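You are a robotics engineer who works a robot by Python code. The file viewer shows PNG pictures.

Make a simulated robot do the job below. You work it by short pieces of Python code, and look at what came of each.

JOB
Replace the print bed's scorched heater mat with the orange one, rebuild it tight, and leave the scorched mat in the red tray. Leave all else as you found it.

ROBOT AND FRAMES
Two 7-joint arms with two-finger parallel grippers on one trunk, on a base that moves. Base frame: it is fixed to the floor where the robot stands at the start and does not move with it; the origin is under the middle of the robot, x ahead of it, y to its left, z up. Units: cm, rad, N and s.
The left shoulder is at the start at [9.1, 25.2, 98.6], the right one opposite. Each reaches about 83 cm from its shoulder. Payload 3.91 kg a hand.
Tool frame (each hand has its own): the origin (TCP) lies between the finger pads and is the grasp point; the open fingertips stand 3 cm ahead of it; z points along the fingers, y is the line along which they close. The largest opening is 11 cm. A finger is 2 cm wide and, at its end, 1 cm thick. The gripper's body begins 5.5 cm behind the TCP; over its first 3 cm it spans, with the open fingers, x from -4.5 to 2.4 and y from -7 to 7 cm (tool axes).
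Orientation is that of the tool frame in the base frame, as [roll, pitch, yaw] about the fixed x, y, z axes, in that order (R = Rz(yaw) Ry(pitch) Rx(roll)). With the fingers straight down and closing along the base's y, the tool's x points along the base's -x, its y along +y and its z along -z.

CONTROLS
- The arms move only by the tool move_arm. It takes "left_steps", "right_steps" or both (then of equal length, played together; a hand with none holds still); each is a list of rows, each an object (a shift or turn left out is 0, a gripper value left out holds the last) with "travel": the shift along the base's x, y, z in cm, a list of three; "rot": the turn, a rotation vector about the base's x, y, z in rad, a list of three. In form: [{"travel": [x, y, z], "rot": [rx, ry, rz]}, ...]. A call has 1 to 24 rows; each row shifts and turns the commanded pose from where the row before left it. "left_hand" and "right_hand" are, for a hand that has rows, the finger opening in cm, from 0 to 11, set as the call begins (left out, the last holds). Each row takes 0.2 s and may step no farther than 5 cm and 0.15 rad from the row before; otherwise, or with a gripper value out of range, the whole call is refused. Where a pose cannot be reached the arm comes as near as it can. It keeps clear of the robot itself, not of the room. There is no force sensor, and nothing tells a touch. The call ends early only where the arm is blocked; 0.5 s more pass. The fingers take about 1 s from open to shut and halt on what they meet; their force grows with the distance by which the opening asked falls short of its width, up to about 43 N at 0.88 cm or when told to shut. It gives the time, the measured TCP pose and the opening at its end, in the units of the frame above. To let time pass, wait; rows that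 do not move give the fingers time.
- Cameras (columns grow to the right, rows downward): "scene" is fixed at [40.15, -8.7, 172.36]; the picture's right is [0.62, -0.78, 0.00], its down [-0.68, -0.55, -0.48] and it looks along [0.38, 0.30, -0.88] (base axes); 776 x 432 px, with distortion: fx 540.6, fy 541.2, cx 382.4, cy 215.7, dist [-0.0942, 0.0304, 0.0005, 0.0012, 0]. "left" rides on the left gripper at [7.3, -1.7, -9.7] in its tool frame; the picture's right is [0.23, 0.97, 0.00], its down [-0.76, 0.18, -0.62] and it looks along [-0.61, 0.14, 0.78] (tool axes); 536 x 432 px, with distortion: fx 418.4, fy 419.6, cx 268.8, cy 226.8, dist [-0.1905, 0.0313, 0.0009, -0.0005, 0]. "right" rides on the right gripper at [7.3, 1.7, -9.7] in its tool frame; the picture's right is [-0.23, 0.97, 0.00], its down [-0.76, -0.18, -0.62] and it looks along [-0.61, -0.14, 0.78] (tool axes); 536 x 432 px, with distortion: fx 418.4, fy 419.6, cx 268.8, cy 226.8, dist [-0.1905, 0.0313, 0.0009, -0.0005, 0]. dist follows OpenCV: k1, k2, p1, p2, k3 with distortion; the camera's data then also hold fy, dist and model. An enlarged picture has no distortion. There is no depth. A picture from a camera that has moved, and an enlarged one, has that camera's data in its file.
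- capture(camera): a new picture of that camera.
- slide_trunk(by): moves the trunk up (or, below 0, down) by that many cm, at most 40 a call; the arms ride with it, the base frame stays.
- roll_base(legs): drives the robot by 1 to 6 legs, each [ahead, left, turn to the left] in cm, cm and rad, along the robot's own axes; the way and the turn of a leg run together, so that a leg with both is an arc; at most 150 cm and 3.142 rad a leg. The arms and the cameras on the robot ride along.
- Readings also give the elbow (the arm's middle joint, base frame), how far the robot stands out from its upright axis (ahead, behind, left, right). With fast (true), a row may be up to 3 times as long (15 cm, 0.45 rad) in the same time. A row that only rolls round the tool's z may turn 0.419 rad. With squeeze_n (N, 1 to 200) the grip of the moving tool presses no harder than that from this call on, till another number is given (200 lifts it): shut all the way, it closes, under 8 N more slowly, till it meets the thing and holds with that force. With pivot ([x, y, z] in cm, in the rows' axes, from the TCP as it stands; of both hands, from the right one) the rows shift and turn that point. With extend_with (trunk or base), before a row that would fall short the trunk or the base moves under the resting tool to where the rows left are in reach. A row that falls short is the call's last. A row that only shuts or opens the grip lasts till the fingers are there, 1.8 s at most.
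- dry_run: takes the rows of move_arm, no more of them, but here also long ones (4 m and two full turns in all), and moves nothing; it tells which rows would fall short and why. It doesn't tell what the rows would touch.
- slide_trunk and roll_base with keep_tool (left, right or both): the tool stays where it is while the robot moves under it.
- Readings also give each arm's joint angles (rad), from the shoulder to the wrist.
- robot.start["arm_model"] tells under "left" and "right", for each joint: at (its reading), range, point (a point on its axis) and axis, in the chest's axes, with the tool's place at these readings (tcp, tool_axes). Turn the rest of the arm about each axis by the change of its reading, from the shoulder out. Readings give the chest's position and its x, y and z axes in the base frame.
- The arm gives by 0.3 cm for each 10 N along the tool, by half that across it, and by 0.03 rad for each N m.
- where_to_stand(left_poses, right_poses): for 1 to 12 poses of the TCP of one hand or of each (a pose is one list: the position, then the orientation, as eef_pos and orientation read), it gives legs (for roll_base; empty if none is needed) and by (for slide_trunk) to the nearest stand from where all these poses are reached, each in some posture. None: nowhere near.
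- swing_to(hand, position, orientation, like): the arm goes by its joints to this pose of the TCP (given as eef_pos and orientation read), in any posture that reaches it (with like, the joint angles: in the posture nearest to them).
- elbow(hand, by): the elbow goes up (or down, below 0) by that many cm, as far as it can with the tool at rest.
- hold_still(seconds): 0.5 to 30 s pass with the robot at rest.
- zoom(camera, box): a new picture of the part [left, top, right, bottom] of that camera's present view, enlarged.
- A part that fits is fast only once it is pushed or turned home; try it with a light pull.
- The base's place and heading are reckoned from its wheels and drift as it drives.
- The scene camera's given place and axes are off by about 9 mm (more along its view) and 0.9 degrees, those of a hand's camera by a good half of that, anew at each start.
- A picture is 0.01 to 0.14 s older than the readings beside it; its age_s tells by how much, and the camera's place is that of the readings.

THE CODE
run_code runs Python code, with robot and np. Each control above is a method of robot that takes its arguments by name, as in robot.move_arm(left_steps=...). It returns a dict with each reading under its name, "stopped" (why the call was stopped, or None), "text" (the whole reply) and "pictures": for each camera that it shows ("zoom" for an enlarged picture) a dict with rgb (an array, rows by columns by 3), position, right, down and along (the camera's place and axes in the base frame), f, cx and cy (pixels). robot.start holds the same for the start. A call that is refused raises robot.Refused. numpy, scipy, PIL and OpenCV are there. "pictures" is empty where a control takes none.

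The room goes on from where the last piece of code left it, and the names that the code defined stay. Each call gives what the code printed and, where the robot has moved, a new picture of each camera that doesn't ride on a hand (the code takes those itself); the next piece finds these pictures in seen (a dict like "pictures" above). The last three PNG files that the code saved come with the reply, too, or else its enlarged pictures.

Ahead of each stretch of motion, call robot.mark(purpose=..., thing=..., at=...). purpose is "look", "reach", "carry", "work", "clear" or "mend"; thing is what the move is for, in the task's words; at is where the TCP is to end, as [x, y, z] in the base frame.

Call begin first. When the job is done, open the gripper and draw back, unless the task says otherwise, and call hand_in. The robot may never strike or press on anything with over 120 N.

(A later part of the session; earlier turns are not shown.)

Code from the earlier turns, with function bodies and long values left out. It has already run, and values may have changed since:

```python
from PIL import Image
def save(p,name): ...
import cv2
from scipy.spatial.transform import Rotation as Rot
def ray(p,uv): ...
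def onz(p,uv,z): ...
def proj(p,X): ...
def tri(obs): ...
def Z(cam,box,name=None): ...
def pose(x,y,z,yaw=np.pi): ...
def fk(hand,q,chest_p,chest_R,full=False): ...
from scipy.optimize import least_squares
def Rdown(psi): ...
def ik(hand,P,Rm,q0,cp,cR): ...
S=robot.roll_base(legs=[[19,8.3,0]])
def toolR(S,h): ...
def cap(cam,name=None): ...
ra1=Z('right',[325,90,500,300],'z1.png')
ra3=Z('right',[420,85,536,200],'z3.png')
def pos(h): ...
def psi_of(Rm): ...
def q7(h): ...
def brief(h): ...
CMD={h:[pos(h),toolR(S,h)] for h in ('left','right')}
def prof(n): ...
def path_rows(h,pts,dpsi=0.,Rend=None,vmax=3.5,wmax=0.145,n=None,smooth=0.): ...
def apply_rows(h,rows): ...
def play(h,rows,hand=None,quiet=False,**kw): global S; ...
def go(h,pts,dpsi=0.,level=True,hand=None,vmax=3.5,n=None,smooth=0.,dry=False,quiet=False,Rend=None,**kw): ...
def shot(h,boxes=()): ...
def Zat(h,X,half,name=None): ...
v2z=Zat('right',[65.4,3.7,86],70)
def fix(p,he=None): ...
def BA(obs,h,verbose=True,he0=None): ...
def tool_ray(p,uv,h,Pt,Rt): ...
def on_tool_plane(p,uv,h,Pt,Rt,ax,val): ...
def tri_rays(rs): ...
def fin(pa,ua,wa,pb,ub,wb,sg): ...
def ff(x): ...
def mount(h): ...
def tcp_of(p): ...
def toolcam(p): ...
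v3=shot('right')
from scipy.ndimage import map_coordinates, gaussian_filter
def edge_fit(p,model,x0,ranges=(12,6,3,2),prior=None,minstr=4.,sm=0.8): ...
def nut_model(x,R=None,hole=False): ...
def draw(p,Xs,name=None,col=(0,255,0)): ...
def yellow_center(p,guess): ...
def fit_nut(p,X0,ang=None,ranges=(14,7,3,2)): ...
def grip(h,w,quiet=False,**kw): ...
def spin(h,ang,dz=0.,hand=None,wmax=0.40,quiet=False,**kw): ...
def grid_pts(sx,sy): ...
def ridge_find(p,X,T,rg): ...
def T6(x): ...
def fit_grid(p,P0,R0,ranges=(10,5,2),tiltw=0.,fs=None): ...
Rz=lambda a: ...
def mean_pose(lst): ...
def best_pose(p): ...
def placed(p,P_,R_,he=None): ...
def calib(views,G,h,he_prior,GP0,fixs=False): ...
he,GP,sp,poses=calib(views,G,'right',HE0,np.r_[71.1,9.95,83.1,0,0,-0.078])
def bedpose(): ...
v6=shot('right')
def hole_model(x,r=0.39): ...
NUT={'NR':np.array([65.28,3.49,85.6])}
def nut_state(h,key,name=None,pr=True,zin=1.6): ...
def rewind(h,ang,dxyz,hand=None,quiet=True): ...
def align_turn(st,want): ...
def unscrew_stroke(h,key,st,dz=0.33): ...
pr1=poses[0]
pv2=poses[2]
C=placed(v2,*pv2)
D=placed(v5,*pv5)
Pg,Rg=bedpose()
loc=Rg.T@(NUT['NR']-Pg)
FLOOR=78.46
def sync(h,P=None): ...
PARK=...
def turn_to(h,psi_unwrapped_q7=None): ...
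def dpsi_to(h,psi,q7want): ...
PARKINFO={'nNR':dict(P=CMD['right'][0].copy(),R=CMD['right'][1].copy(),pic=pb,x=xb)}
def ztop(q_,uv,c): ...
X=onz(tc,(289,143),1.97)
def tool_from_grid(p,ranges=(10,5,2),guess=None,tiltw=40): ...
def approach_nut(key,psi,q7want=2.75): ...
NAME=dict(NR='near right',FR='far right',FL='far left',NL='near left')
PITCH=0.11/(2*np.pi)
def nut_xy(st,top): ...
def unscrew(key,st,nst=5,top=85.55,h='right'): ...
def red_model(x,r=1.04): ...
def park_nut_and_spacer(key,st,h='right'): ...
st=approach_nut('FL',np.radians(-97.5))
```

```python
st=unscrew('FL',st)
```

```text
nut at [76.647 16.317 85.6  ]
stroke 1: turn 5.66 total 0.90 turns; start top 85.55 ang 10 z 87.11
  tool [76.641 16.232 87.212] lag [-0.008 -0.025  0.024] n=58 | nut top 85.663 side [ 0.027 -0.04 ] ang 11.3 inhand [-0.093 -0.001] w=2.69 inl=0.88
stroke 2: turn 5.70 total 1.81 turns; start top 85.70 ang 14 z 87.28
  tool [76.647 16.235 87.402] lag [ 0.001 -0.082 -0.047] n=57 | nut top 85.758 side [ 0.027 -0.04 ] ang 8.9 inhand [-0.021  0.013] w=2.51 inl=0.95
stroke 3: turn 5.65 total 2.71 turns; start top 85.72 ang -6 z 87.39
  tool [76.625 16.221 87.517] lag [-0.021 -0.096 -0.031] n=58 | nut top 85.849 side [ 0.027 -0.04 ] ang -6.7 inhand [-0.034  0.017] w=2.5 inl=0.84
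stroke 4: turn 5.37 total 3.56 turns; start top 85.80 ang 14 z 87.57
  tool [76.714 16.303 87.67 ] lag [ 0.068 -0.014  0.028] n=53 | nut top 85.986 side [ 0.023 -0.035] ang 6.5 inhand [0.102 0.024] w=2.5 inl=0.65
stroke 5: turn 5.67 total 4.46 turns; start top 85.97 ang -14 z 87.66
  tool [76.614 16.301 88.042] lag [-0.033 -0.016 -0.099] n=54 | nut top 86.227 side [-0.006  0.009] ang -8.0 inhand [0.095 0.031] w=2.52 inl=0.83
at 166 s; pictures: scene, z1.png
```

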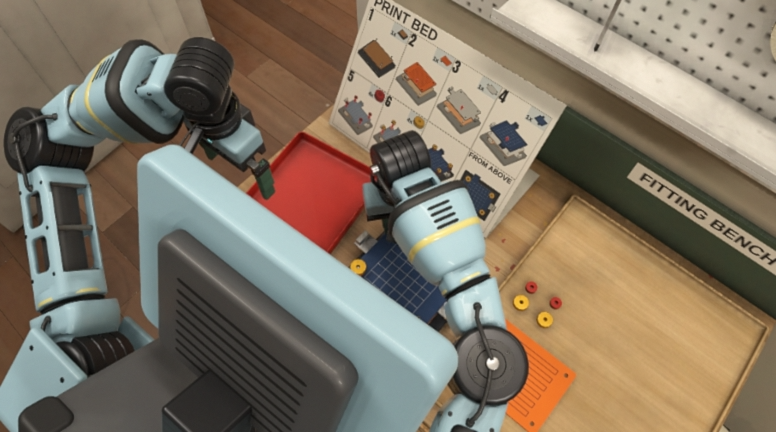

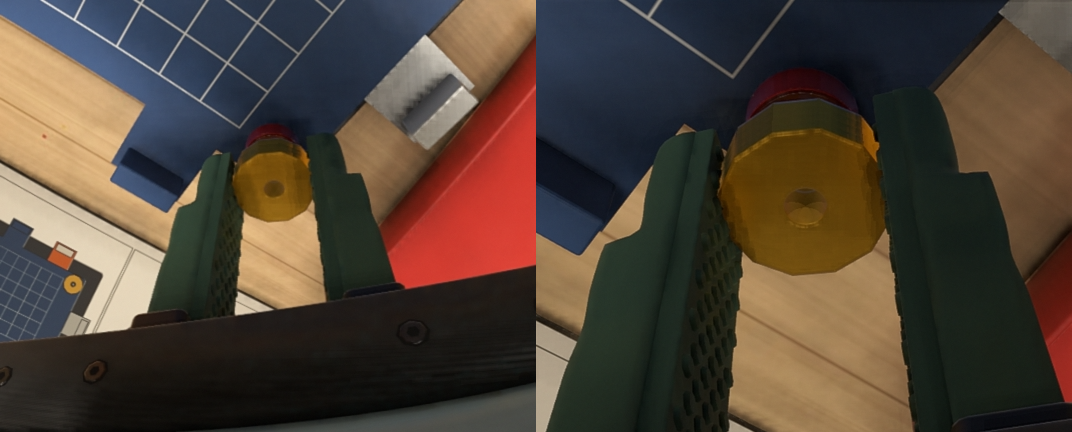

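```python
park_nut_and_spacer('FL',st)
NUT['NL'][:2]+=[0.0,0.08]
st=approach_nut('NL',np.radians(-65.5),q7want=2.6)
print([l for l in S['text'].split('\n') if 'allow' in l])
```

```text
right p=[ 80.21 -19.06  81.63] psi=2.992 tilt=(0.0002,0.0016) w=2.52 q=[ 2.224  0.717 -1.524  1.419 -1.569  1.627 -2.286] stop=None t=169.5 | err [-0.09 -0.06  0.08] [ 0.002 -0.     0.   ]
parked nut in tool [-0.043 -0.046  1.92 ] {'n': 69, 'N': 72, 'med': 0.22, 'inl': 0.83}
right p=[76.45 16.45 86.56] psi=1.542 tilt=(-0.0005,0.0020) w=3.79 q=[ 2.328 -0.134 -1.524  0.958 -1.491  1.663 -0.44 ] stop=None t=173.8 | err [-0.197  0.133 -0.04 ] [0.002 0.001 0.   ]
tool [76.585 16.335 86.56 ] 85
right p=[76.47 16.4  86.56] psi=1.542 tilt=(-0.0005,0.0020) w=1.98 q=[ 2.328 -0.133 -1.524  0.958 -1.491  1.663 -0.442] stop=None t=174.6 | err [-0.177  0.083 -0.04 ] [0.002 0.001 0.   ]
right p=[ 84.2  -19.04  81.75] psi=0.094 tilt=(0.0018,-0.0085) w=1.98 q=[ 2.26   0.602 -1.607  1.183 -1.534  1.583  0.489] stop=None t=178.4 | err [-0.1  -0.04  0.1 ] [-0.008 -0.002  0.002]
right p=[66.05 16.95 87.26] psi=-1.137 tilt=(-0.0011,-0.0038) w=3.99 q=[ 2.452 -0.021 -1.602  1.452 -1.33   1.567  2.609] stop=None t=183.0 | err [-0.222 -0.089  0.01 ] [-0.004  0.001  0.006]
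  tool [66.161 17.023 87.204] lag [-0.111 -0.016 -0.046] n=71 | nut top 85.606 side [0.015 0.003] ang 14.1 inhand [ 0.013 -0.131] w=3.99 inl=0.76
["right joints allow a turn about the tool's z of: [0.349, -5.585]"]
at 183 s; pictures: scene, z2.png, z1.png
```

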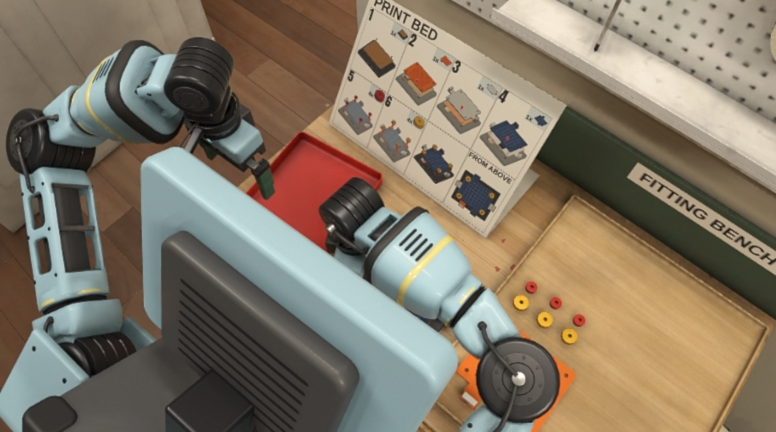

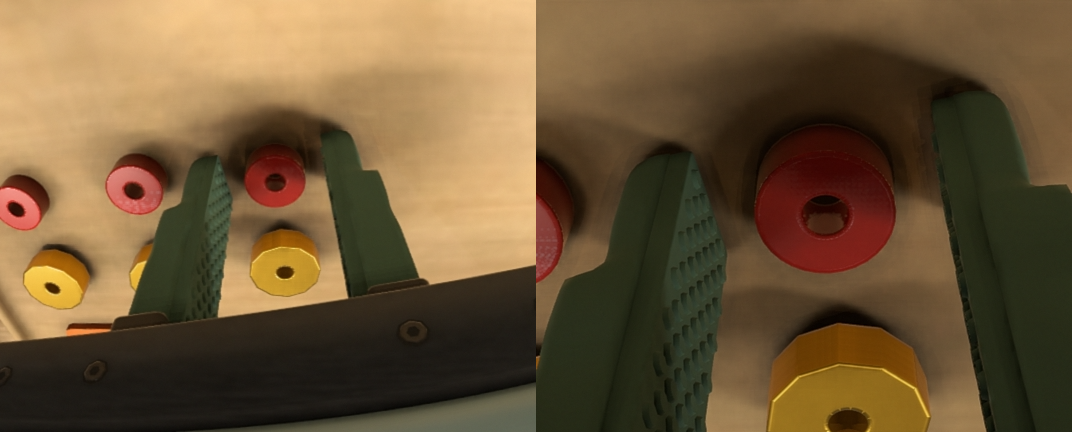

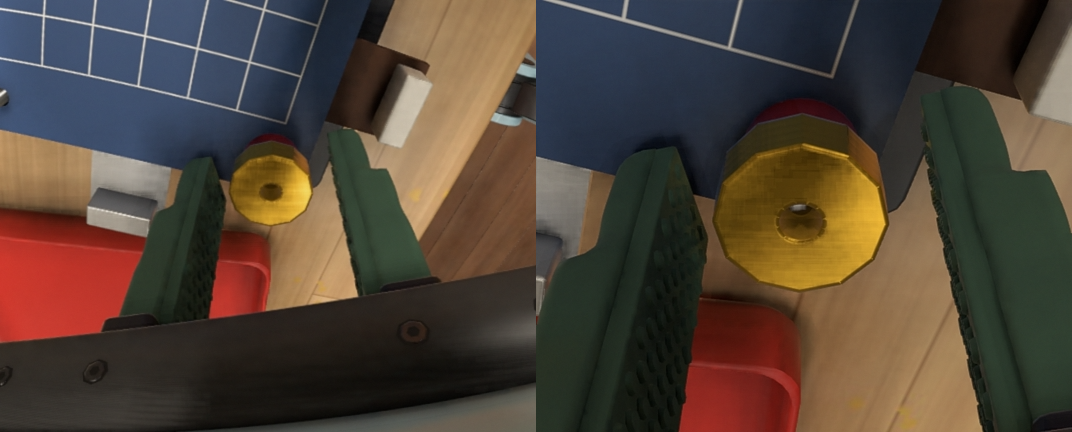

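```python
d=np.r_[(nut_xy(st,85.55)-st['P'])[:2],0];print(d)
robot.mark(purpose='work',thing='near left nut: unscrew',at=[66.3,17.07,87.9])
play('right',[{'travel':[float(v) for v in d],'rot':[0,0,0]}],hand=0)
st=nut_state('right','NL',zin=1.7)
_grip=grip
def grip(h,w,quiet=False,**kw):
    if w==0 and S[h+'_width']<2.8 and LASTW.get(h)==0: return S
    LASTW[h]=w
    return _grip(h,w,quiet,**kw)
LASTW={'right':0}
st=unscrew('NL',st)
grip=_grip
```

```text
[0.119 0.054 0.   ]
right p=[66.25 17.16 87.19] psi=-1.139 tilt=(-0.0019,-0.0020) w=2.54 q=[ 2.45  -0.023 -1.604  1.445 -1.332  1.566  2.606] stop=None t=183.7 | err [-0.141  0.067 -0.06 ] [-0.002  0.002  0.004]
  tool [66.266 17.075 87.108] lag [-0.125 -0.018 -0.142] n=70 | nut top 85.582 side [-0.011 -0.003] ang 14.0 inhand [-0.033  0.005] w=2.54 inl=0.86
nut at [66.256 17.057 85.6  ]
stroke 1: turn 5.47 total 0.87 turns; start top 85.55 ang 14 z 87.11
  tool [66.266 17.019 87.193] lag [ 0.    -0.056 -0.012] n=139 | nut top 85.696 side [ 0.014 -0.01 ] ang 9.1 inhand [-0.103 -0.002] w=2.52 inl=0.92
stroke 2: turn 5.65 total 1.77 turns; start top 85.63 ang -14 z 87.29
  tool [66.285 17.069 87.37 ] lag [ 0.029  0.012 -0.075] n=140 | nut top 85.858 side [ 0.003 -0.002] ang -6.4 inhand [-0.039  0.013] w=2.5 inl=0.84
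stroke 3: turn 5.36 total 2.62 turns; start top 85.72 ang 14 z 87.40
  tool [66.283 17.051 87.496] lag [ 0.026 -0.006 -0.042] n=141 | nut top 85.944 side [ 0.008 -0.006] ang 8.9 inhand [-0.025  0.014] w=2.53 inl=0.87
stroke 4: turn 5.66 total 3.53 turns; start top 85.82 ang 7 z 87.60
  tool [66.292 17.079 87.682] lag [0.035 0.022 0.044] n=142 | nut top 86.034 side [ 0.008 -0.005] ang -7.4 inhand [0.059 0.027] w=2.51 inl=0.83
stroke 5: turn 5.38 total 4.38 turns; start top 85.97 ang 13 z 87.81
  tool [66.327 17.08  88.149] lag [0.071 0.023 0.017] n=145 | nut top 86.477 side [ 0.016 -0.011] ang 8.6 inhand [0.094 0.046] w=2.54 inl=0.88
at 220 s; pictures: scene, z1.png
```

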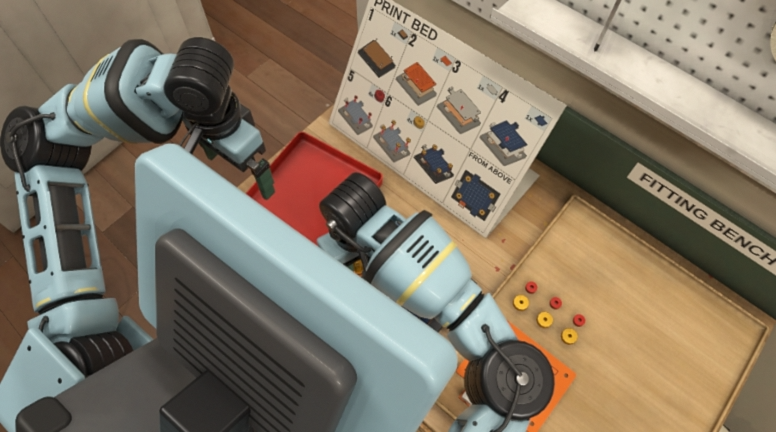

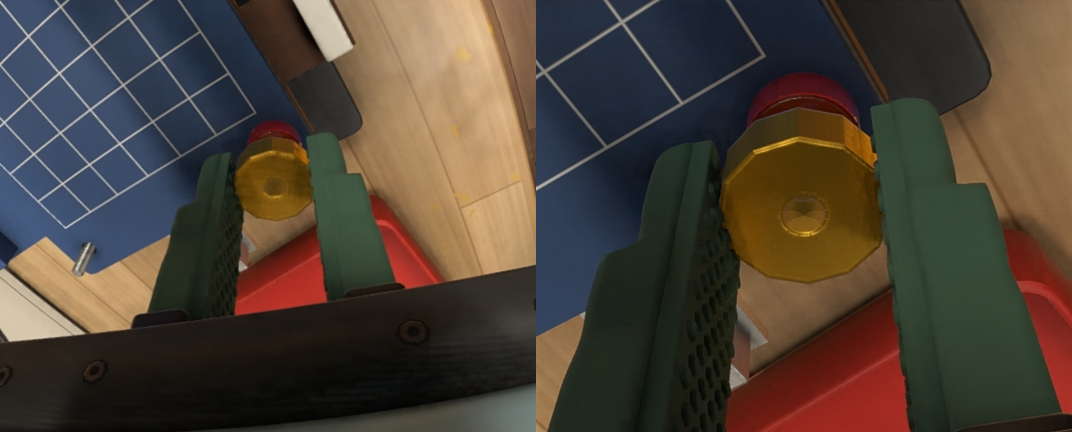

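```python
st_NL=st
park_nut_and_spacer('NL',st)
```

```text
right p=[ 80.35 -23.97  81.62] psi=2.996 tilt=(0.0031,0.0002) w=2.54 q=[ 2.215  0.799 -1.508  1.393 -1.58   1.632 -2.4  ] stop=None t=223.8 | err [0.05 0.03 0.07] [ 0.    -0.003  0.004]
parked nut in tool [-0.137 -0.053  1.92 ] {'n': 67, 'N': 72, 'med': 0.48, 'inl': 0.84}
right p=[66.01 17.02 86.68] psi=1.540 tilt=(0.0066,-0.0002) w=3.79 q=[ 2.36  -0.021 -1.539  1.459 -1.428  1.614 -0.052] stop=None t=229.1 | err [-0.246 -0.037  0.08 ] [-0.    -0.007 -0.002]
tool [66.121 17.039 86.655] 94
right p=[66.03 17.02 86.68] psi=1.538 tilt=(0.0066,-0.0002) w=1.97 q=[ 2.36  -0.021 -1.539  1.459 -1.429  1.614 -0.052] stop=None t=229.6 | err [-0.226 -0.037  0.08 ] [-0.    -0.007 -0.004]
right p=[ 84.3  -23.95  81.75] psi=0.090 tilt=(0.0014,-0.0045) w=1.97 q=[ 2.285  0.672 -1.653  1.148 -1.506  1.567  0.386] stop=None t=234.1 | err [0.   0.05 0.1 ] [-0.004 -0.001 -0.002]
at 235 s; pictures: scene, z1.png, z2.png
```

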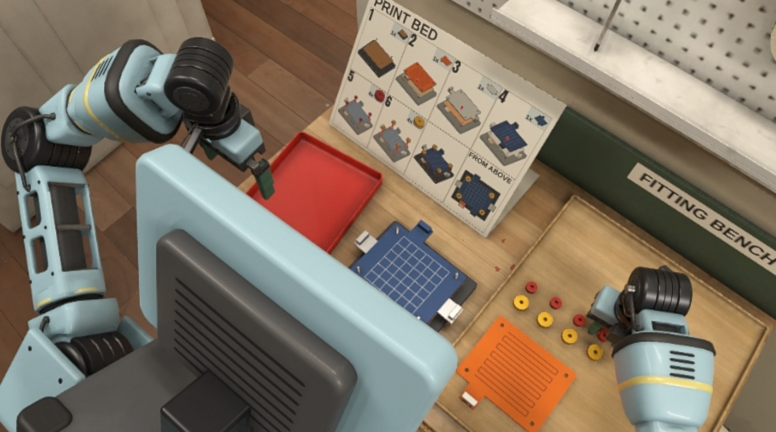

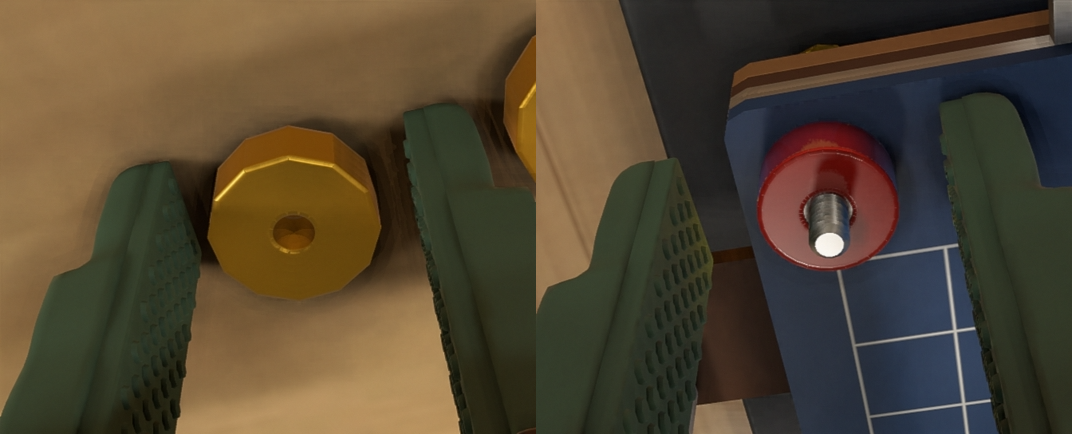

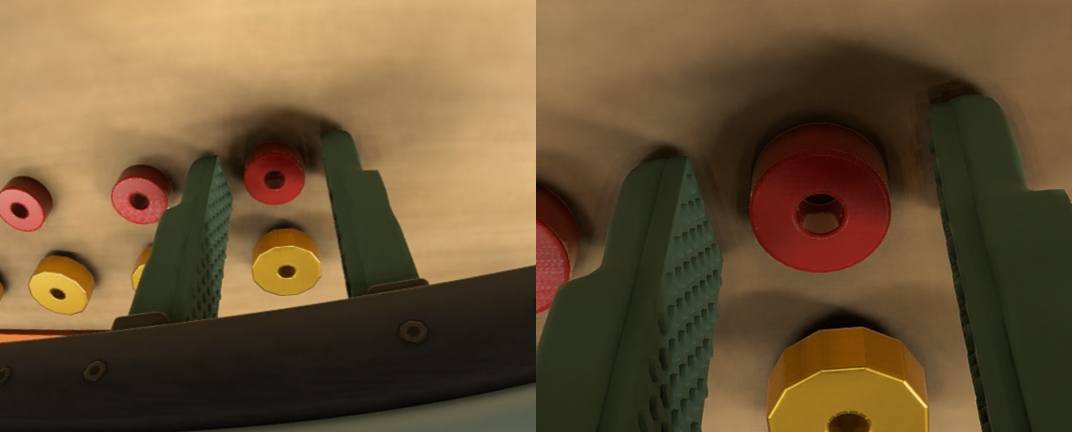

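```python
def edge_targets(p,X,T,rg,minstr=4.,sm=0.8):
    key='_g%.1f'%sm
    im=gaussian_filter(p['rgb'].astype(float),(sm,sm,0));H,Wd=im.shape[:2]
    uv=proj(p,X);t=proj(p,X+1e-3*T)-uv;t/=np.linalg.norm(t,axis=1)[:,None];nn=np.stack([-t[:,1],t[:,0]],1)
    ss=np.arange(-rg-.5,rg+.51,0.5);pr=0
    for a in (-1.,0,1.):
        g=uv[:,None,:]+ss[None,:,None]*nn[:,None,:]+a*t[:,None,:]
        pr=pr+np.stack([map_coordinates(im[...,c],[g[...,1],g[...,0]],order=1,mode='nearest') for c in range(3)],-1)/3
    gr=np.linalg.norm(pr[:,2:]-pr[:,:-2],axis=-1);sm_=ss[1:-1];ar=np.arange(len(X))
    k=np.argmax(gr*np.exp(-0.5*(sm_/(1.2*rg))**2),1);st=gr[ar,k]
    kk=np.clip(k,1,len(sm_)-2);a_,b_,c_=[gr[ar,kk+j] for j in (-1,0,1)]
    den=a_-2*b_+c_;off=np.where(den<-1e-6,0.5*(a_-c_)/np.minimum(den,-1e-6),0).clip(-1,1)
    tg=uv+(sm_[kk]+0.5*off)[:,None]*nn
    dep=(X-p['position'])@p['along']
    ok=(st>minstr)&(uv[:,0]>3)&(uv[:,0]<Wd-4)&(uv[:,1]>3)&(uv[:,1]<H-4)&(k==kk)&(dep>2)
    if 'dist' in p: ok&=np.linalg.norm(np.cross(X-p['position'],p['along']),axis=1)/np.maximum(dep,1e-3)<1.05
    if p.get('mask') is not None:
        ok&=p['mask'][np.clip(uv[:,1].astype(int),0,H-1),np.clip(uv[:,0].astype(int),0,Wd-1)]
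    return ok,tg,nn
def multi_fit(ps,model,x0,ranges=(4,2.5,1.5),prior=None,minstr=4.):
    x=np.array(x0,float)
    for rg in ranges:
        X,T=model(x);E=[edge_targets(p,X,T,max(1.5,rg*max(1,p['f']/600)),minstr) for p in ps]
        def f(y):
            X=model(y)[0];r=[np.sum((proj(p,X)-tg)*nn,1)[ok]/max(1,p['f']/800) for p,(ok,tg,nn) in zip(ps,E)]
            return np.concatenate(r+([np.array(prior(y))] if prior else []))
        s=least_squares(f,x,loss='soft_l1' if rg>2 else 'cauchy',f_scale=max(0.4,rg/5));x=s.x
    n=[int(e[0].sum()) for e in E];r=s.fun[:sum(n)]
    return x,dict(n=n,med=round(float(np.median(np.abs(r))),2),inl=round(float(np.mean(np.abs(r)<1)),2))
def poly_pts(V,step=0.25,closed=True,margin=0.15):
    X=[];T=[];V=np.array(V,float)
    for a,b in zip(V,np.roll(V,-1,0) if closed else V[1:]):
        l=np.linalg.norm(b-a);n=max(2,int((l-2*margin)/step)+1)
        for s_ in np.linspace(margin,l-margin,n): X.append(a+(b-a)*s_/l);T.append((b-a)/l)
    return np.array(X),np.array(T)
_u=poly_pts([[-.5*.8,-.5*2.4,0],[.4,-1.2,0],[.4,1.2,0],[-.4,1.2,0]],0.15)
def blk_model(x):
    R_=Rz(x[3]);return (_u[0]*[x[4]/.8,x[5]/2.4,1])@R_.T+x[:3],_u[1]@R_.T
def crop(p,X,Xs=None,half=45,k=4):
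    u,v=proj(p,X)[0];half=int(half*p['f']/418)
    M=np.array([[1,0,-(u-half)],[0,1,-(v-half)]])*(200/half)
    im=cv2.warpAffine(p['rgb'],M,(400,400),flags=cv2.INTER_CUBIC)
    if Xs is not None:
        for a,b in proj(p,Xs)@M[:,:2].T+M[:,2]:
            if abs(a)<5e3 and abs(b)<5e3: cv2.circle(im,(int(a*8),int(b*8)),8,(0,255,0),-1,cv2.LINE_AA,3)
    return im
def W_(info): return placed(info['p'],info['P'],info['R'])
vNR,vFR,vFL,vNL=[W_(PARKINFO['stud'+k]) for k in ('NR','FR','FL','NL')]
Pg,Rg=bedpose();GY=GP[5]
def bed(l): return Pg+Rz(GY)@np.array(l,float)
def loc(X): return Rz(GY).T@(np.array(X)-Pg)
v3p=placed(v3,*poses[3]);v6p=placed(v6,*tool_from_grid(v6)[:2]);vNL2=W_(st_NL)
X=tri([(vNR,(129,115)),(C,(214,167)),(v6p,(413,163))]);print(X,loc(X[0]))
Image.fromarray(np.hstack([crop(p,X[0],half=55) for p in (vNR,C,v3p,v6p)])).save('z1.png')
X2=tri([(placed(ra3,*pr1),(365,128)),(C,(98,162))]);print(X2,loc(X2[0]))
Image.fromarray(np.hstack([crop(p,X2[0],half=h_) for p,h_ in ((placed(ra3,*pr1),25),(C,45),(v6p,55),(vNL2,55))])).save('z2.png')
X3=tri([(v3p,(145,27)),(D,(437,65))]);print(X3,loc(X3[0]))
Image.fromarray(np.hstack([crop(p,X3[0],half=h_) for p,h_ in ((placed(ra1,*pr1),25),(v3p,55),(D,55),(v6p,55))])).save('z3.png')
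```

```text
Traceback (most recent call last):
  File "code46", line 48, in <module>
    vNR,vFR,vFL,vNL=[W_(PARKINFO['stud'+k]) for k in ('NR','FR','FL','NL')]
                        ~~~~~~~~^^^^^^^^^^
KeyError: 'studNR'
at 235 s; pictures: none, as the robot has not moved
```

```python
vFR,vFL,vNL=[W_(PARKINFO['stud'+k]) for k in ('FR','FL','NL')]
Pg,Rg=bedpose();GY=GP[5]
def bed(l): return Pg+Rz(GY)@np.array(l,float)
def loc(X): return Rz(GY).T@(np.array(X)-Pg)
v3p=placed(v3,*poses[3]);v6p=placed(v6,*tool_from_grid(v6)[:2]);vNL2=W_(st_NL)
X=tri([(C,(214,167)),(v6p,(413,163))]);print(X,loc(X[0]))
Image.fromarray(np.hstack([crop(p,X[0],half=h_) for p,h_ in ((placed(v2z,*pv2),40),(C,45),(v3p,55),(v6p,55))])).save('z1.png')
X2=tri([(placed(ra3,*pr1),(365,140)),(C,(98,162))]);print(X2,loc(X2[0]))
Image.fromarray(np.hstack([crop(p,X2[0],half=h_) for p,h_ in ((placed(ra3,*pr1),25),(C,45),(v6p,55),(vNL2,55))])).save('z2.png')
X3=tri([(v3p,(145,27)),(D,(437,65))]);print(X3,loc(X3[0]))
Image.fromarray(np.hstack([crop(p,X3[0],half=h_) for p,h_ in ((placed(ra1,*pr1),25),(v3p,55),(D,55),(v6p,55))])).save('z3.png')
```

```text
(array([61.57 ,  7.016, 84.268]), [0.125, 0.125]) [-9.131 -3.506  0.886]
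(array([62.303, 13.871, 84.022]), [0.069, 0.069]) [-8.904  3.384  0.641]
(array([70.179, -0.705, 84.131]), [0.061, 0.061]) [  0.022 -10.574   0.75 ]
at 235 s; pictures: z1.png, z2.png, z3.png
```

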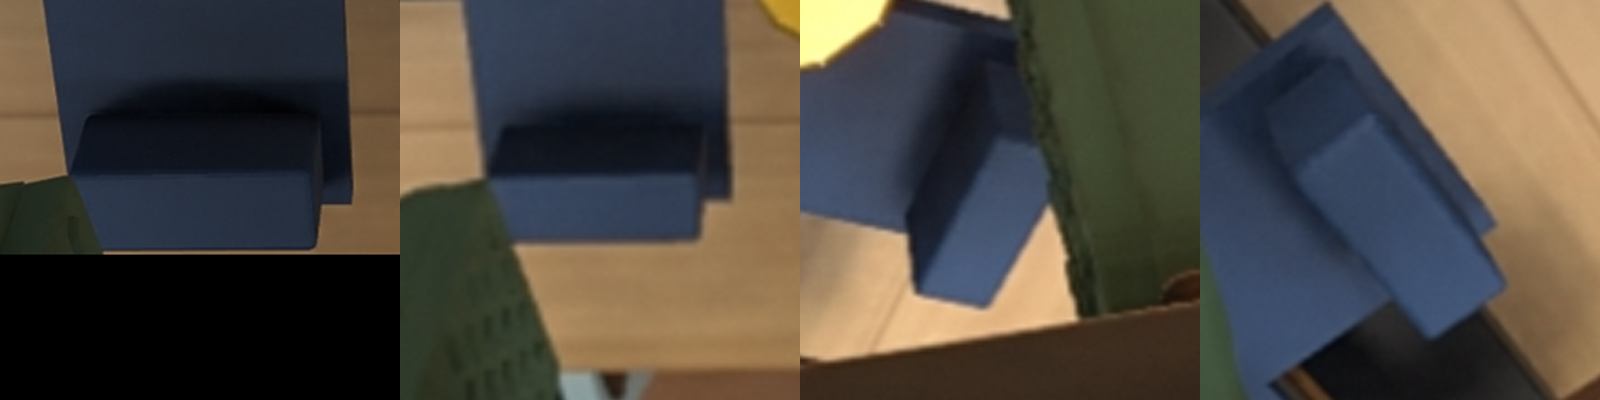

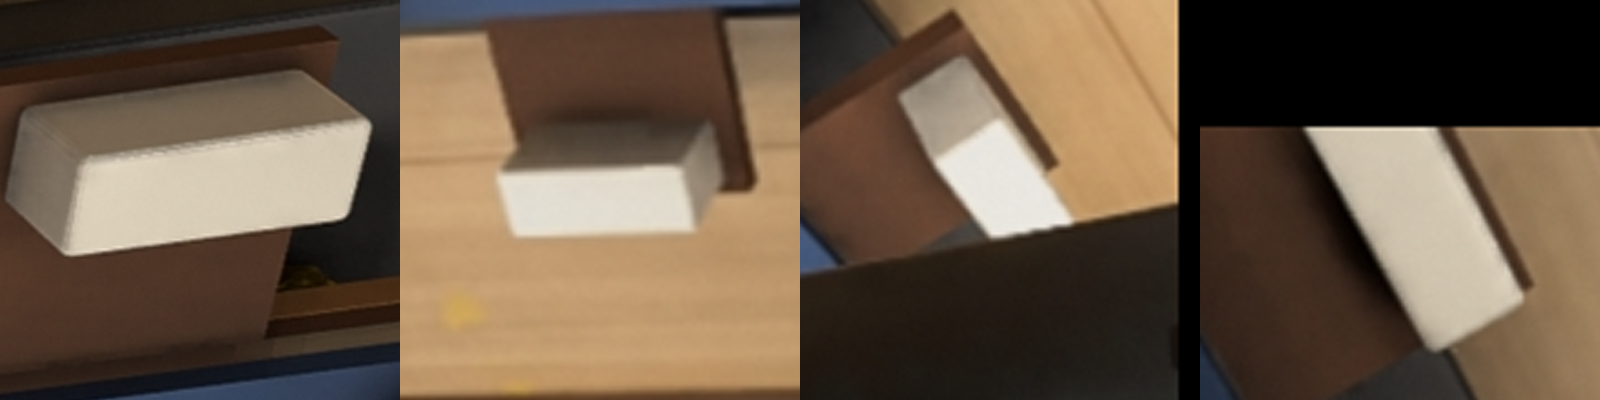

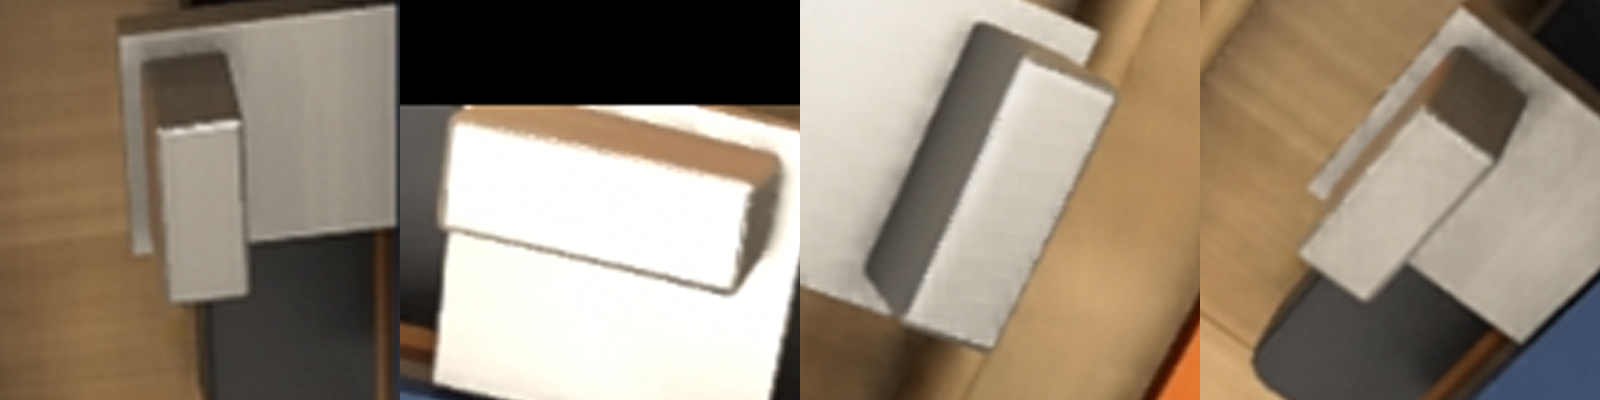

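```python
BLK={}
ra3p=placed(ra3,*pr1);ra1p=placed(ra1,*pr1);v2zp=placed(v2z,*pv2)
for k,X0,yaw,ps in (('blue',X[0]+[0.1,0.2,0.2],GY,[v2zp,C,v6p]),('mat',X2[0],GY,[ra3p,C]),('gray',X3[0],GY+np.pi/2,[ra1p,v3p,D,v6p])):
    x,q=multi_fit(ps,blk_model,np.r_[X0,yaw,0.85,2.4],ranges=(6,4,2.5,1.5),prior=lambda y:[(y[3]-yaw)/.01,(y[4]-.85)/.05,(y[5]-2.4)/.05])
    print(k,x,loc(x[:3]),q);BLK[k]=x
    Image.fromarray(np.hstack([crop(p,x[:3],blk_model(x)[0],half=25 if p in (ra3p,ra1p) else 50) if False else crop(p,x[:3],blk_model(x)[0],half=(25 if (p is ra3p or p is ra1p) else 50)) for p in ps])).save(f'z_{k}.png')
# height of the scorched mat's block: top corner against bottom corner
Xc=onz(ra3p,(431,115),BLK['mat'][2])
for hh in (1.0,1.2,1.4,1.6): print(hh,proj(ra3p,Xc-[0,0,hh]))
```

```text
blue [61.688  6.963 84.718 -0.058  0.924  2.434] [-9.009 -3.551  1.336] {'n': [24, 38, 33], 'med': 0.26, 'inl': 0.88}
mat [62.253 14.025 83.947 -0.072  0.985  2.597] [-8.964  3.534  0.565] {'n': [38, 38], 'med': 0.11, 'inl': 0.99}
gray [70.189 -0.721 84.313  1.508  0.885  2.509] [  0.033 -10.589   0.932] {'n': [38, 38, 38, 38], 'med': 0.32, 'inl': 0.9}
1.0 [[409.055  98.736]]
1.2 [[404.793  95.578]]
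1.4 [[400.572  92.45 ]]
1.6 [[396.392  89.353]]
at 235 s; pictures: z_blue.png, z_mat.png, z_gray.png
```

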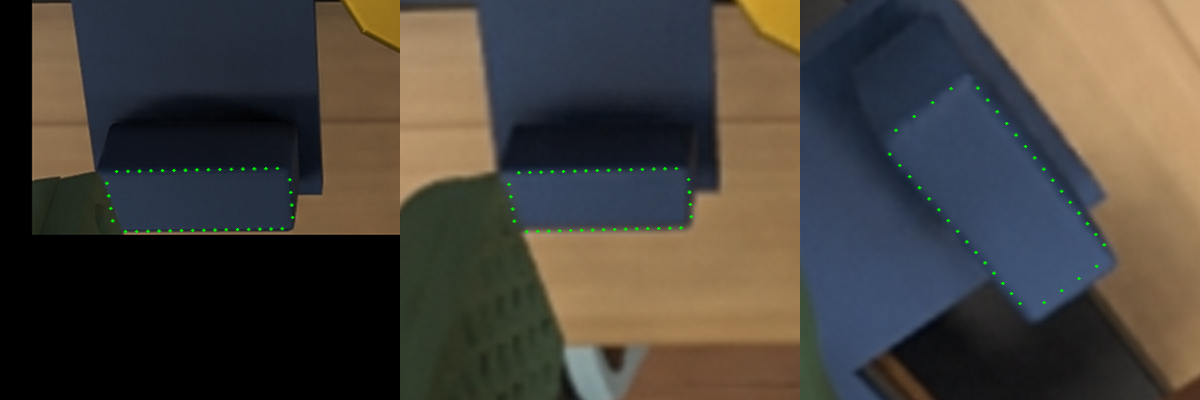

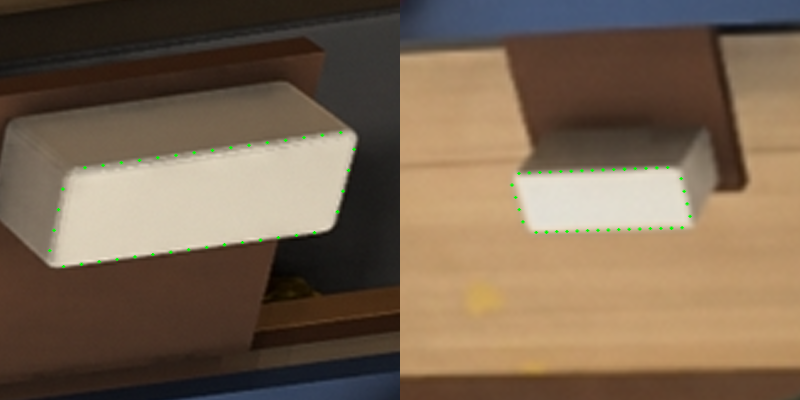

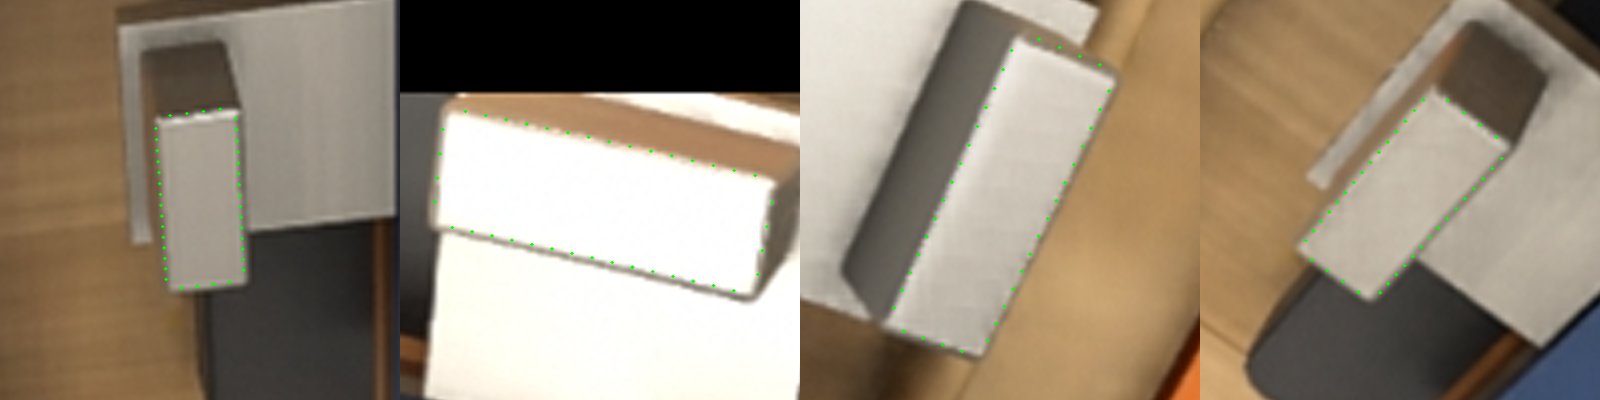

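```python
bb=bed([-9.0,-3.55,0]);print(bb)
robot.mark(purpose='reach',thing='blue plate, near tab',at=[bb[0],bb[1],86.45])
p0=CMD['right'][0]
CMD['right'][0]=p0+[-0.05,0,0.03]
go('right',[[p0[0],p0[1],88],[bb[0],bb[1],92],[bb[0],bb[1],86.5]],dpsi=dpsi_to('right',np.pi/2+GY,0),smooth=3,vmax=3.2,hand=3.0)
b0=shot('right');b0z=Z('right',[170,90,450,300]);b0z['cam']='right'
P_,R_,g=tool_from_grid(b0,guess=tuple(CMD['right']));print(P_,psi_of(R_),R_[:2,2],g['n'],'block in tool',R_.T@(np.r_[bb[:2],84.72]-P_))
x,q=multi_fit([toolcam(b0z)],blk_model,np.r_[R_.T@(np.r_[bb[:2],84.72]-P_),np.pi/2,1.0,2.6],ranges=(5,3,1.5),prior=lambda y:[(y[2]-(P_[2]-84.72))/.01,(y[4]-1)/.02,(y[5]-2.6)/.02]);print(x,q)
Image.fromarray(np.hstack([b0['rgb'],draw(toolcam(b0z),blk_model(x)[0])[:432]])).save('z1.png')
```

```text
[61.697  6.963 83.382]
right p=[61.76  7.07 86.55] psi=1.501 tilt=(0.0040,0.0057) w=2.96 q=[ 2.379  0.297 -1.534  1.899 -1.393  1.595  0.11 ] stop=None t=238.5 | err [0.063 0.107 0.05 ] [ 0.006 -0.004  0.004]
[61.711  7.083 86.555] 1.5015003688220214 [0.002 0.001] 82 block in tool [-0.123 -0.009  1.835]
[-0.082 -0.032  1.836  1.569  0.909  2.56 ] {'n': [38], 'med': 0.16, 'inl': 0.97}
at 239 s; pictures: scene, z1.png
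```

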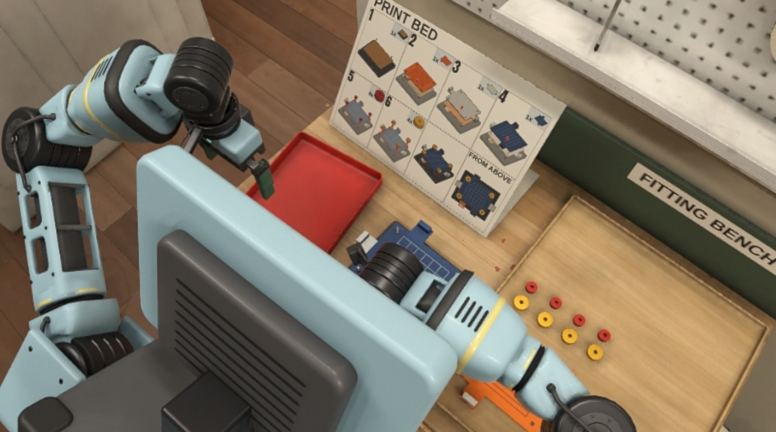

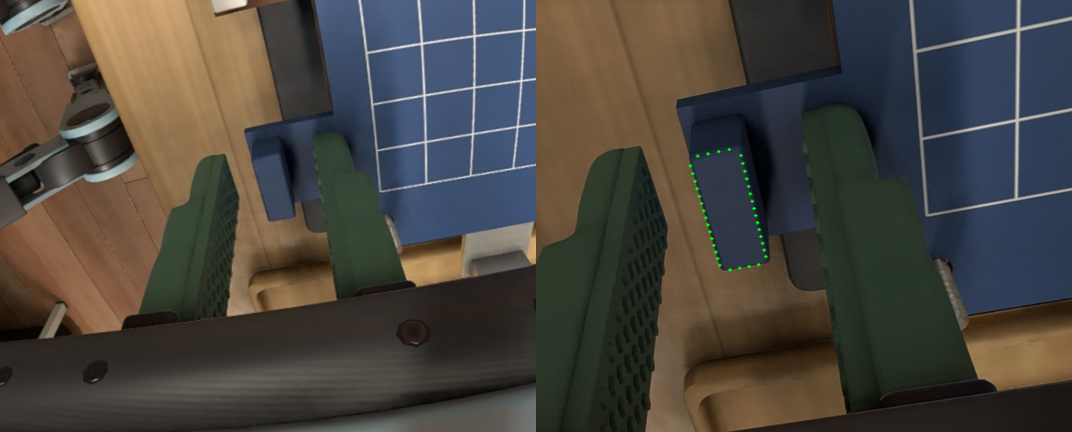

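```python
play('right',[{'travel':[0,0,-0.1],'rot':[0,0,0]}],hand=0)
b1=shot('right')
def inhand_grid(p,G0,ranges=(10,5,2)):
    g=fit_grid(toolcam(p),G0[0],G0[1],ranges,tiltw=0)
    return g
P_,R_,g=tool_from_grid(b1,guess=tuple(CMD['right']));G_blue0=(g['P'],g['R']);print('tool',P_,psi_of(R_),R_[:2,2])
BLUE_HOME=[CMD['right'][0].copy(),CMD['right'][1].copy()];BLUE_HOME_TRUE=(P_,R_)
robot.mark(purpose='carry',thing='blue plate',at=[60.3,-37,81.95])
go('right',CMD['right'][0]+[0,0,1.0],n=2)
b2=shot('right')
g2=inhand_grid(b2,G_blue0);print(g2['P']-G_blue0[0],Rot.from_matrix(g2['R']@G_blue0[1].T).as_rotvec(),g2['n'],g2['med'])
Image.fromarray(np.hstack([b1['rgb'],b2['rgb']])).save('z1.png')
zs=Z('scene',[340,205,480,300],'z2.png')
```

```text
right p=[61.81  7.02 86.54] psi=1.504 tilt=(0.0068,0.0036) w=0.92 q=[ 2.381  0.298 -1.536  1.901 -1.395  1.595  0.11 ] stop=None t=239.3 | err [0.113 0.057 0.14 ] [ 0.004 -0.007  0.007]
tool [61.703  7.049 86.558] 1.4991043730832376 [-0.001  0.001]
right p=[61.81  7.1  87.37] psi=1.502 tilt=(-0.0025,0.0012) w=0.92 q=[ 2.389  0.295 -1.522  1.89  -1.375  1.609  0.105] stop=None t=240.1 | err [ 0.113  0.137 -0.03 ] [0.001 0.003 0.005]
[-0.    -0.     0.002] [ 0. -0.  0.] 82 0.18219152837309738
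at 240 s; pictures: scene, z1.png, z2.png
```

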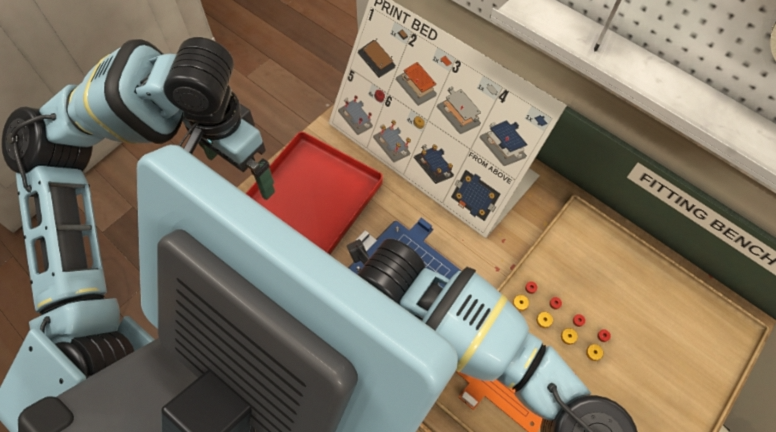

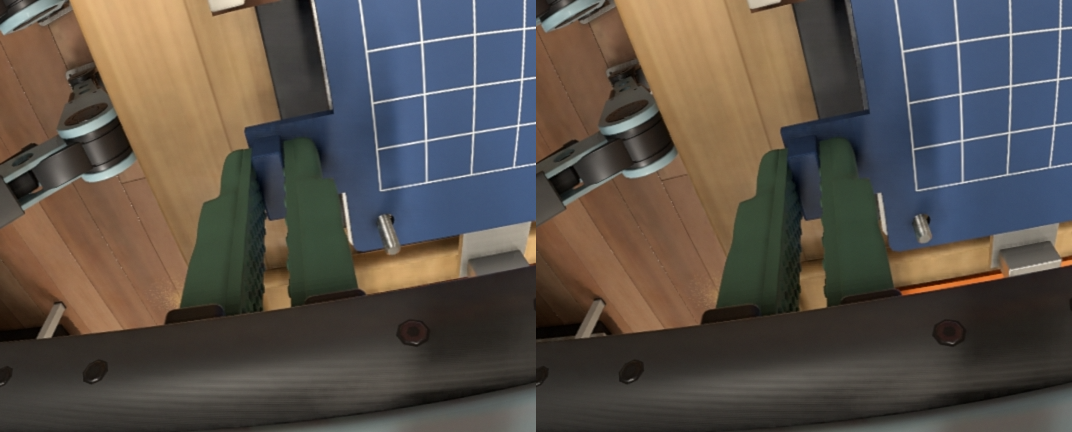

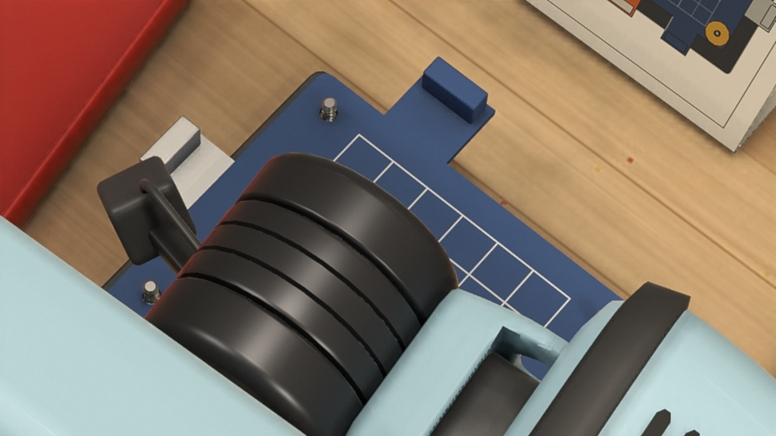

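```python
go('right',BLUE_HOME[0]+[0,0,2.65],vmax=1.0)
b3=shot('right');b3z=Z('right',[320,150,450,280]);b3z['cam']='right';b3s=Z('scene',[340,205,480,300],'z2.png');b3l=shot('left')
BLUE_ABOVE=[CMD['right'][0].copy(),CMD['right'][1].copy()]
BP=np.array([60.3,-36.8])
go('right',[[bb[0],bb[1],91.5],[*BP,89],[*BP,83.2]],smooth=2.5,vmax=3.0)
b4=shot('right');g4=inhand_grid(b4,G_blue0);print(g4['P']-G_blue0[0],Rot.from_matrix(g4['R']@G_blue0[1].T).as_rotvec())
Image.fromarray(np.hstack([b3['rgb'],b3z['rgb'][:432],b4['rgb']])).save('z1.png')
```

```text
right p=[61.78  7.17 89.  ] psi=1.502 tilt=(-0.0005,0.0010) w=0.92 q=[ 2.412  0.293 -1.497  1.876 -1.346  1.634  0.099] stop=None t=241.2 | err [ 0.083  0.207 -0.05 ] [0.001 0.001 0.005]
right p=[ 60.46 -36.77  83.09] psi=1.502 tilt=(-0.0004,0.0030) w=0.92 q=[ 2.159  1.511 -1.412  2.049 -1.52   1.669 -0.958] stop=None t=245.4 | err [ 0.16  0.03 -0.11] [0.003 0.    0.005]
[ 0.001 -0.002  0.017] [0.002 0.    0.   ]
at 245 s; pictures: scene, z2.png, z1.png
```

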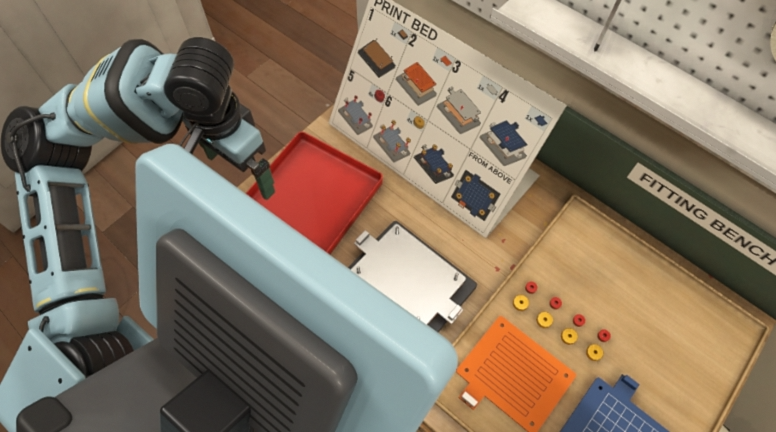

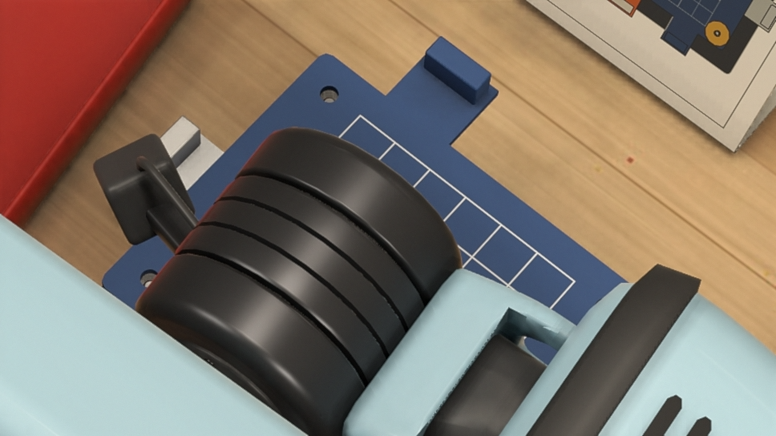

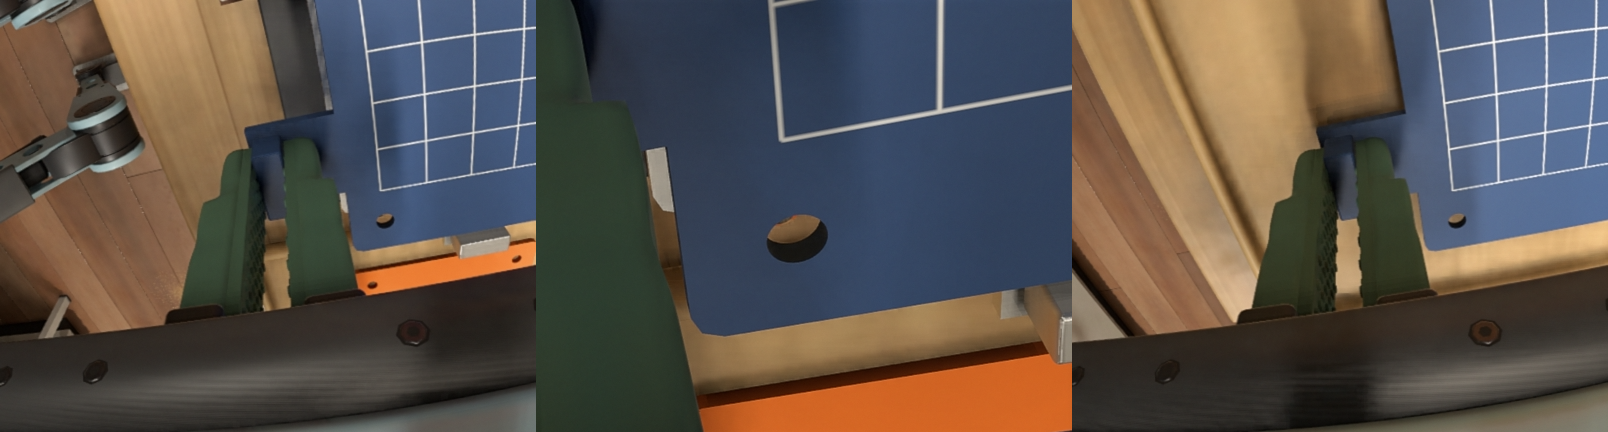

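```python
q_=placed(b4,*best_pose(b4));print(onz(q_,(428,268),FLOOR),onz(q_,(365,250),79.9),onz(q_,(130,160),FLOOR))
go('right',[*BP,82.08],vmax=0.7)
b5=shot('right')
robot.mark(purpose='clear',thing='blue plate',at=[*BP,88])
grip('right',3.0)
b6=shot('right');g6=inhand_grid(b6,G_blue0);print(g6['P']-G_blue0[0],Rot.from_matrix(g6['R']@G_blue0[1].T).as_rotvec())
BLUE_PARK=[CMD['right'][0].copy(),CMD['right'][1].copy()]
gb=bed([0.02,-10.6,0]);print(gb)
robot.mark(purpose='reach',thing='grey plate, right tab',at=[gb[0],gb[1],86.2])
go('right',[[*BP,88],[gb[0],gb[1],91],[gb[0],gb[1],86.2]],dpsi=dpsi_to('right',np.pi+GY,-1.9),smooth=3,vmax=3.2,hand=3.0)
c0=shot('right');c0z=Z('right',[170,90,450,300]);c0z['cam']='right'
x,q=multi_fit([toolcam(c0z)],blk_model,np.r_[0,0,1.87,np.pi/2,1.0,2.6],ranges=(6,3,1.5),prior=lambda y:[(y[2]-1.87)/.01,(y[4]-1)/.02,(y[5]-2.6)/.02]);print(x,q)
Image.fromarray(np.hstack([b6['rgb'],c0['rgb'],draw(toolcam(c0z),blk_model(x)[0])[:432]])).save('z1.png')
```

```text
[ 65.88 -45.06  78.46] [ 62.957 -41.607  79.9  ] [ 54.756 -35.462  78.46 ]
right p=[ 60.3  -36.77  81.94] psi=1.499 tilt=(0.0009,0.0049) w=0.92 q=[ 2.136  1.515 -1.424  2.053 -1.538  1.637 -0.96 ] stop=None t=246.2 | err [ 0.    0.03 -0.14] [ 0.005 -0.001  0.002]
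right p=[ 60.27 -36.74  81.95] psi=1.499 tilt=(0.0009,0.0049) w=3.0 q=[ 2.135  1.517 -1.424  2.054 -1.538  1.637 -0.958] stop=None t=247.2 | err [-0.03  0.06 -0.13] [ 0.005 -0.001  0.002]
[ 0.023 -0.003  0.046] [ 0.001  0.001 -0.   ]
[70.175 -0.731 83.382]
right p=[70.24 -0.75 86.15] psi=3.072 tilt=(-0.0008,0.0027) w=3.0 q=[ 2.264  0.461 -1.445  1.733 -1.496  1.709 -1.787] stop=None t=250.8 | err [ 0.065 -0.019 -0.05 ] [0.003 0.001 0.004]
[0.092 0.006 1.87  1.57  0.993 2.467] {'n': [37], 'med': 0.07, 'inl': 0.97}
at 251 s; pictures: scene, z1.png
```

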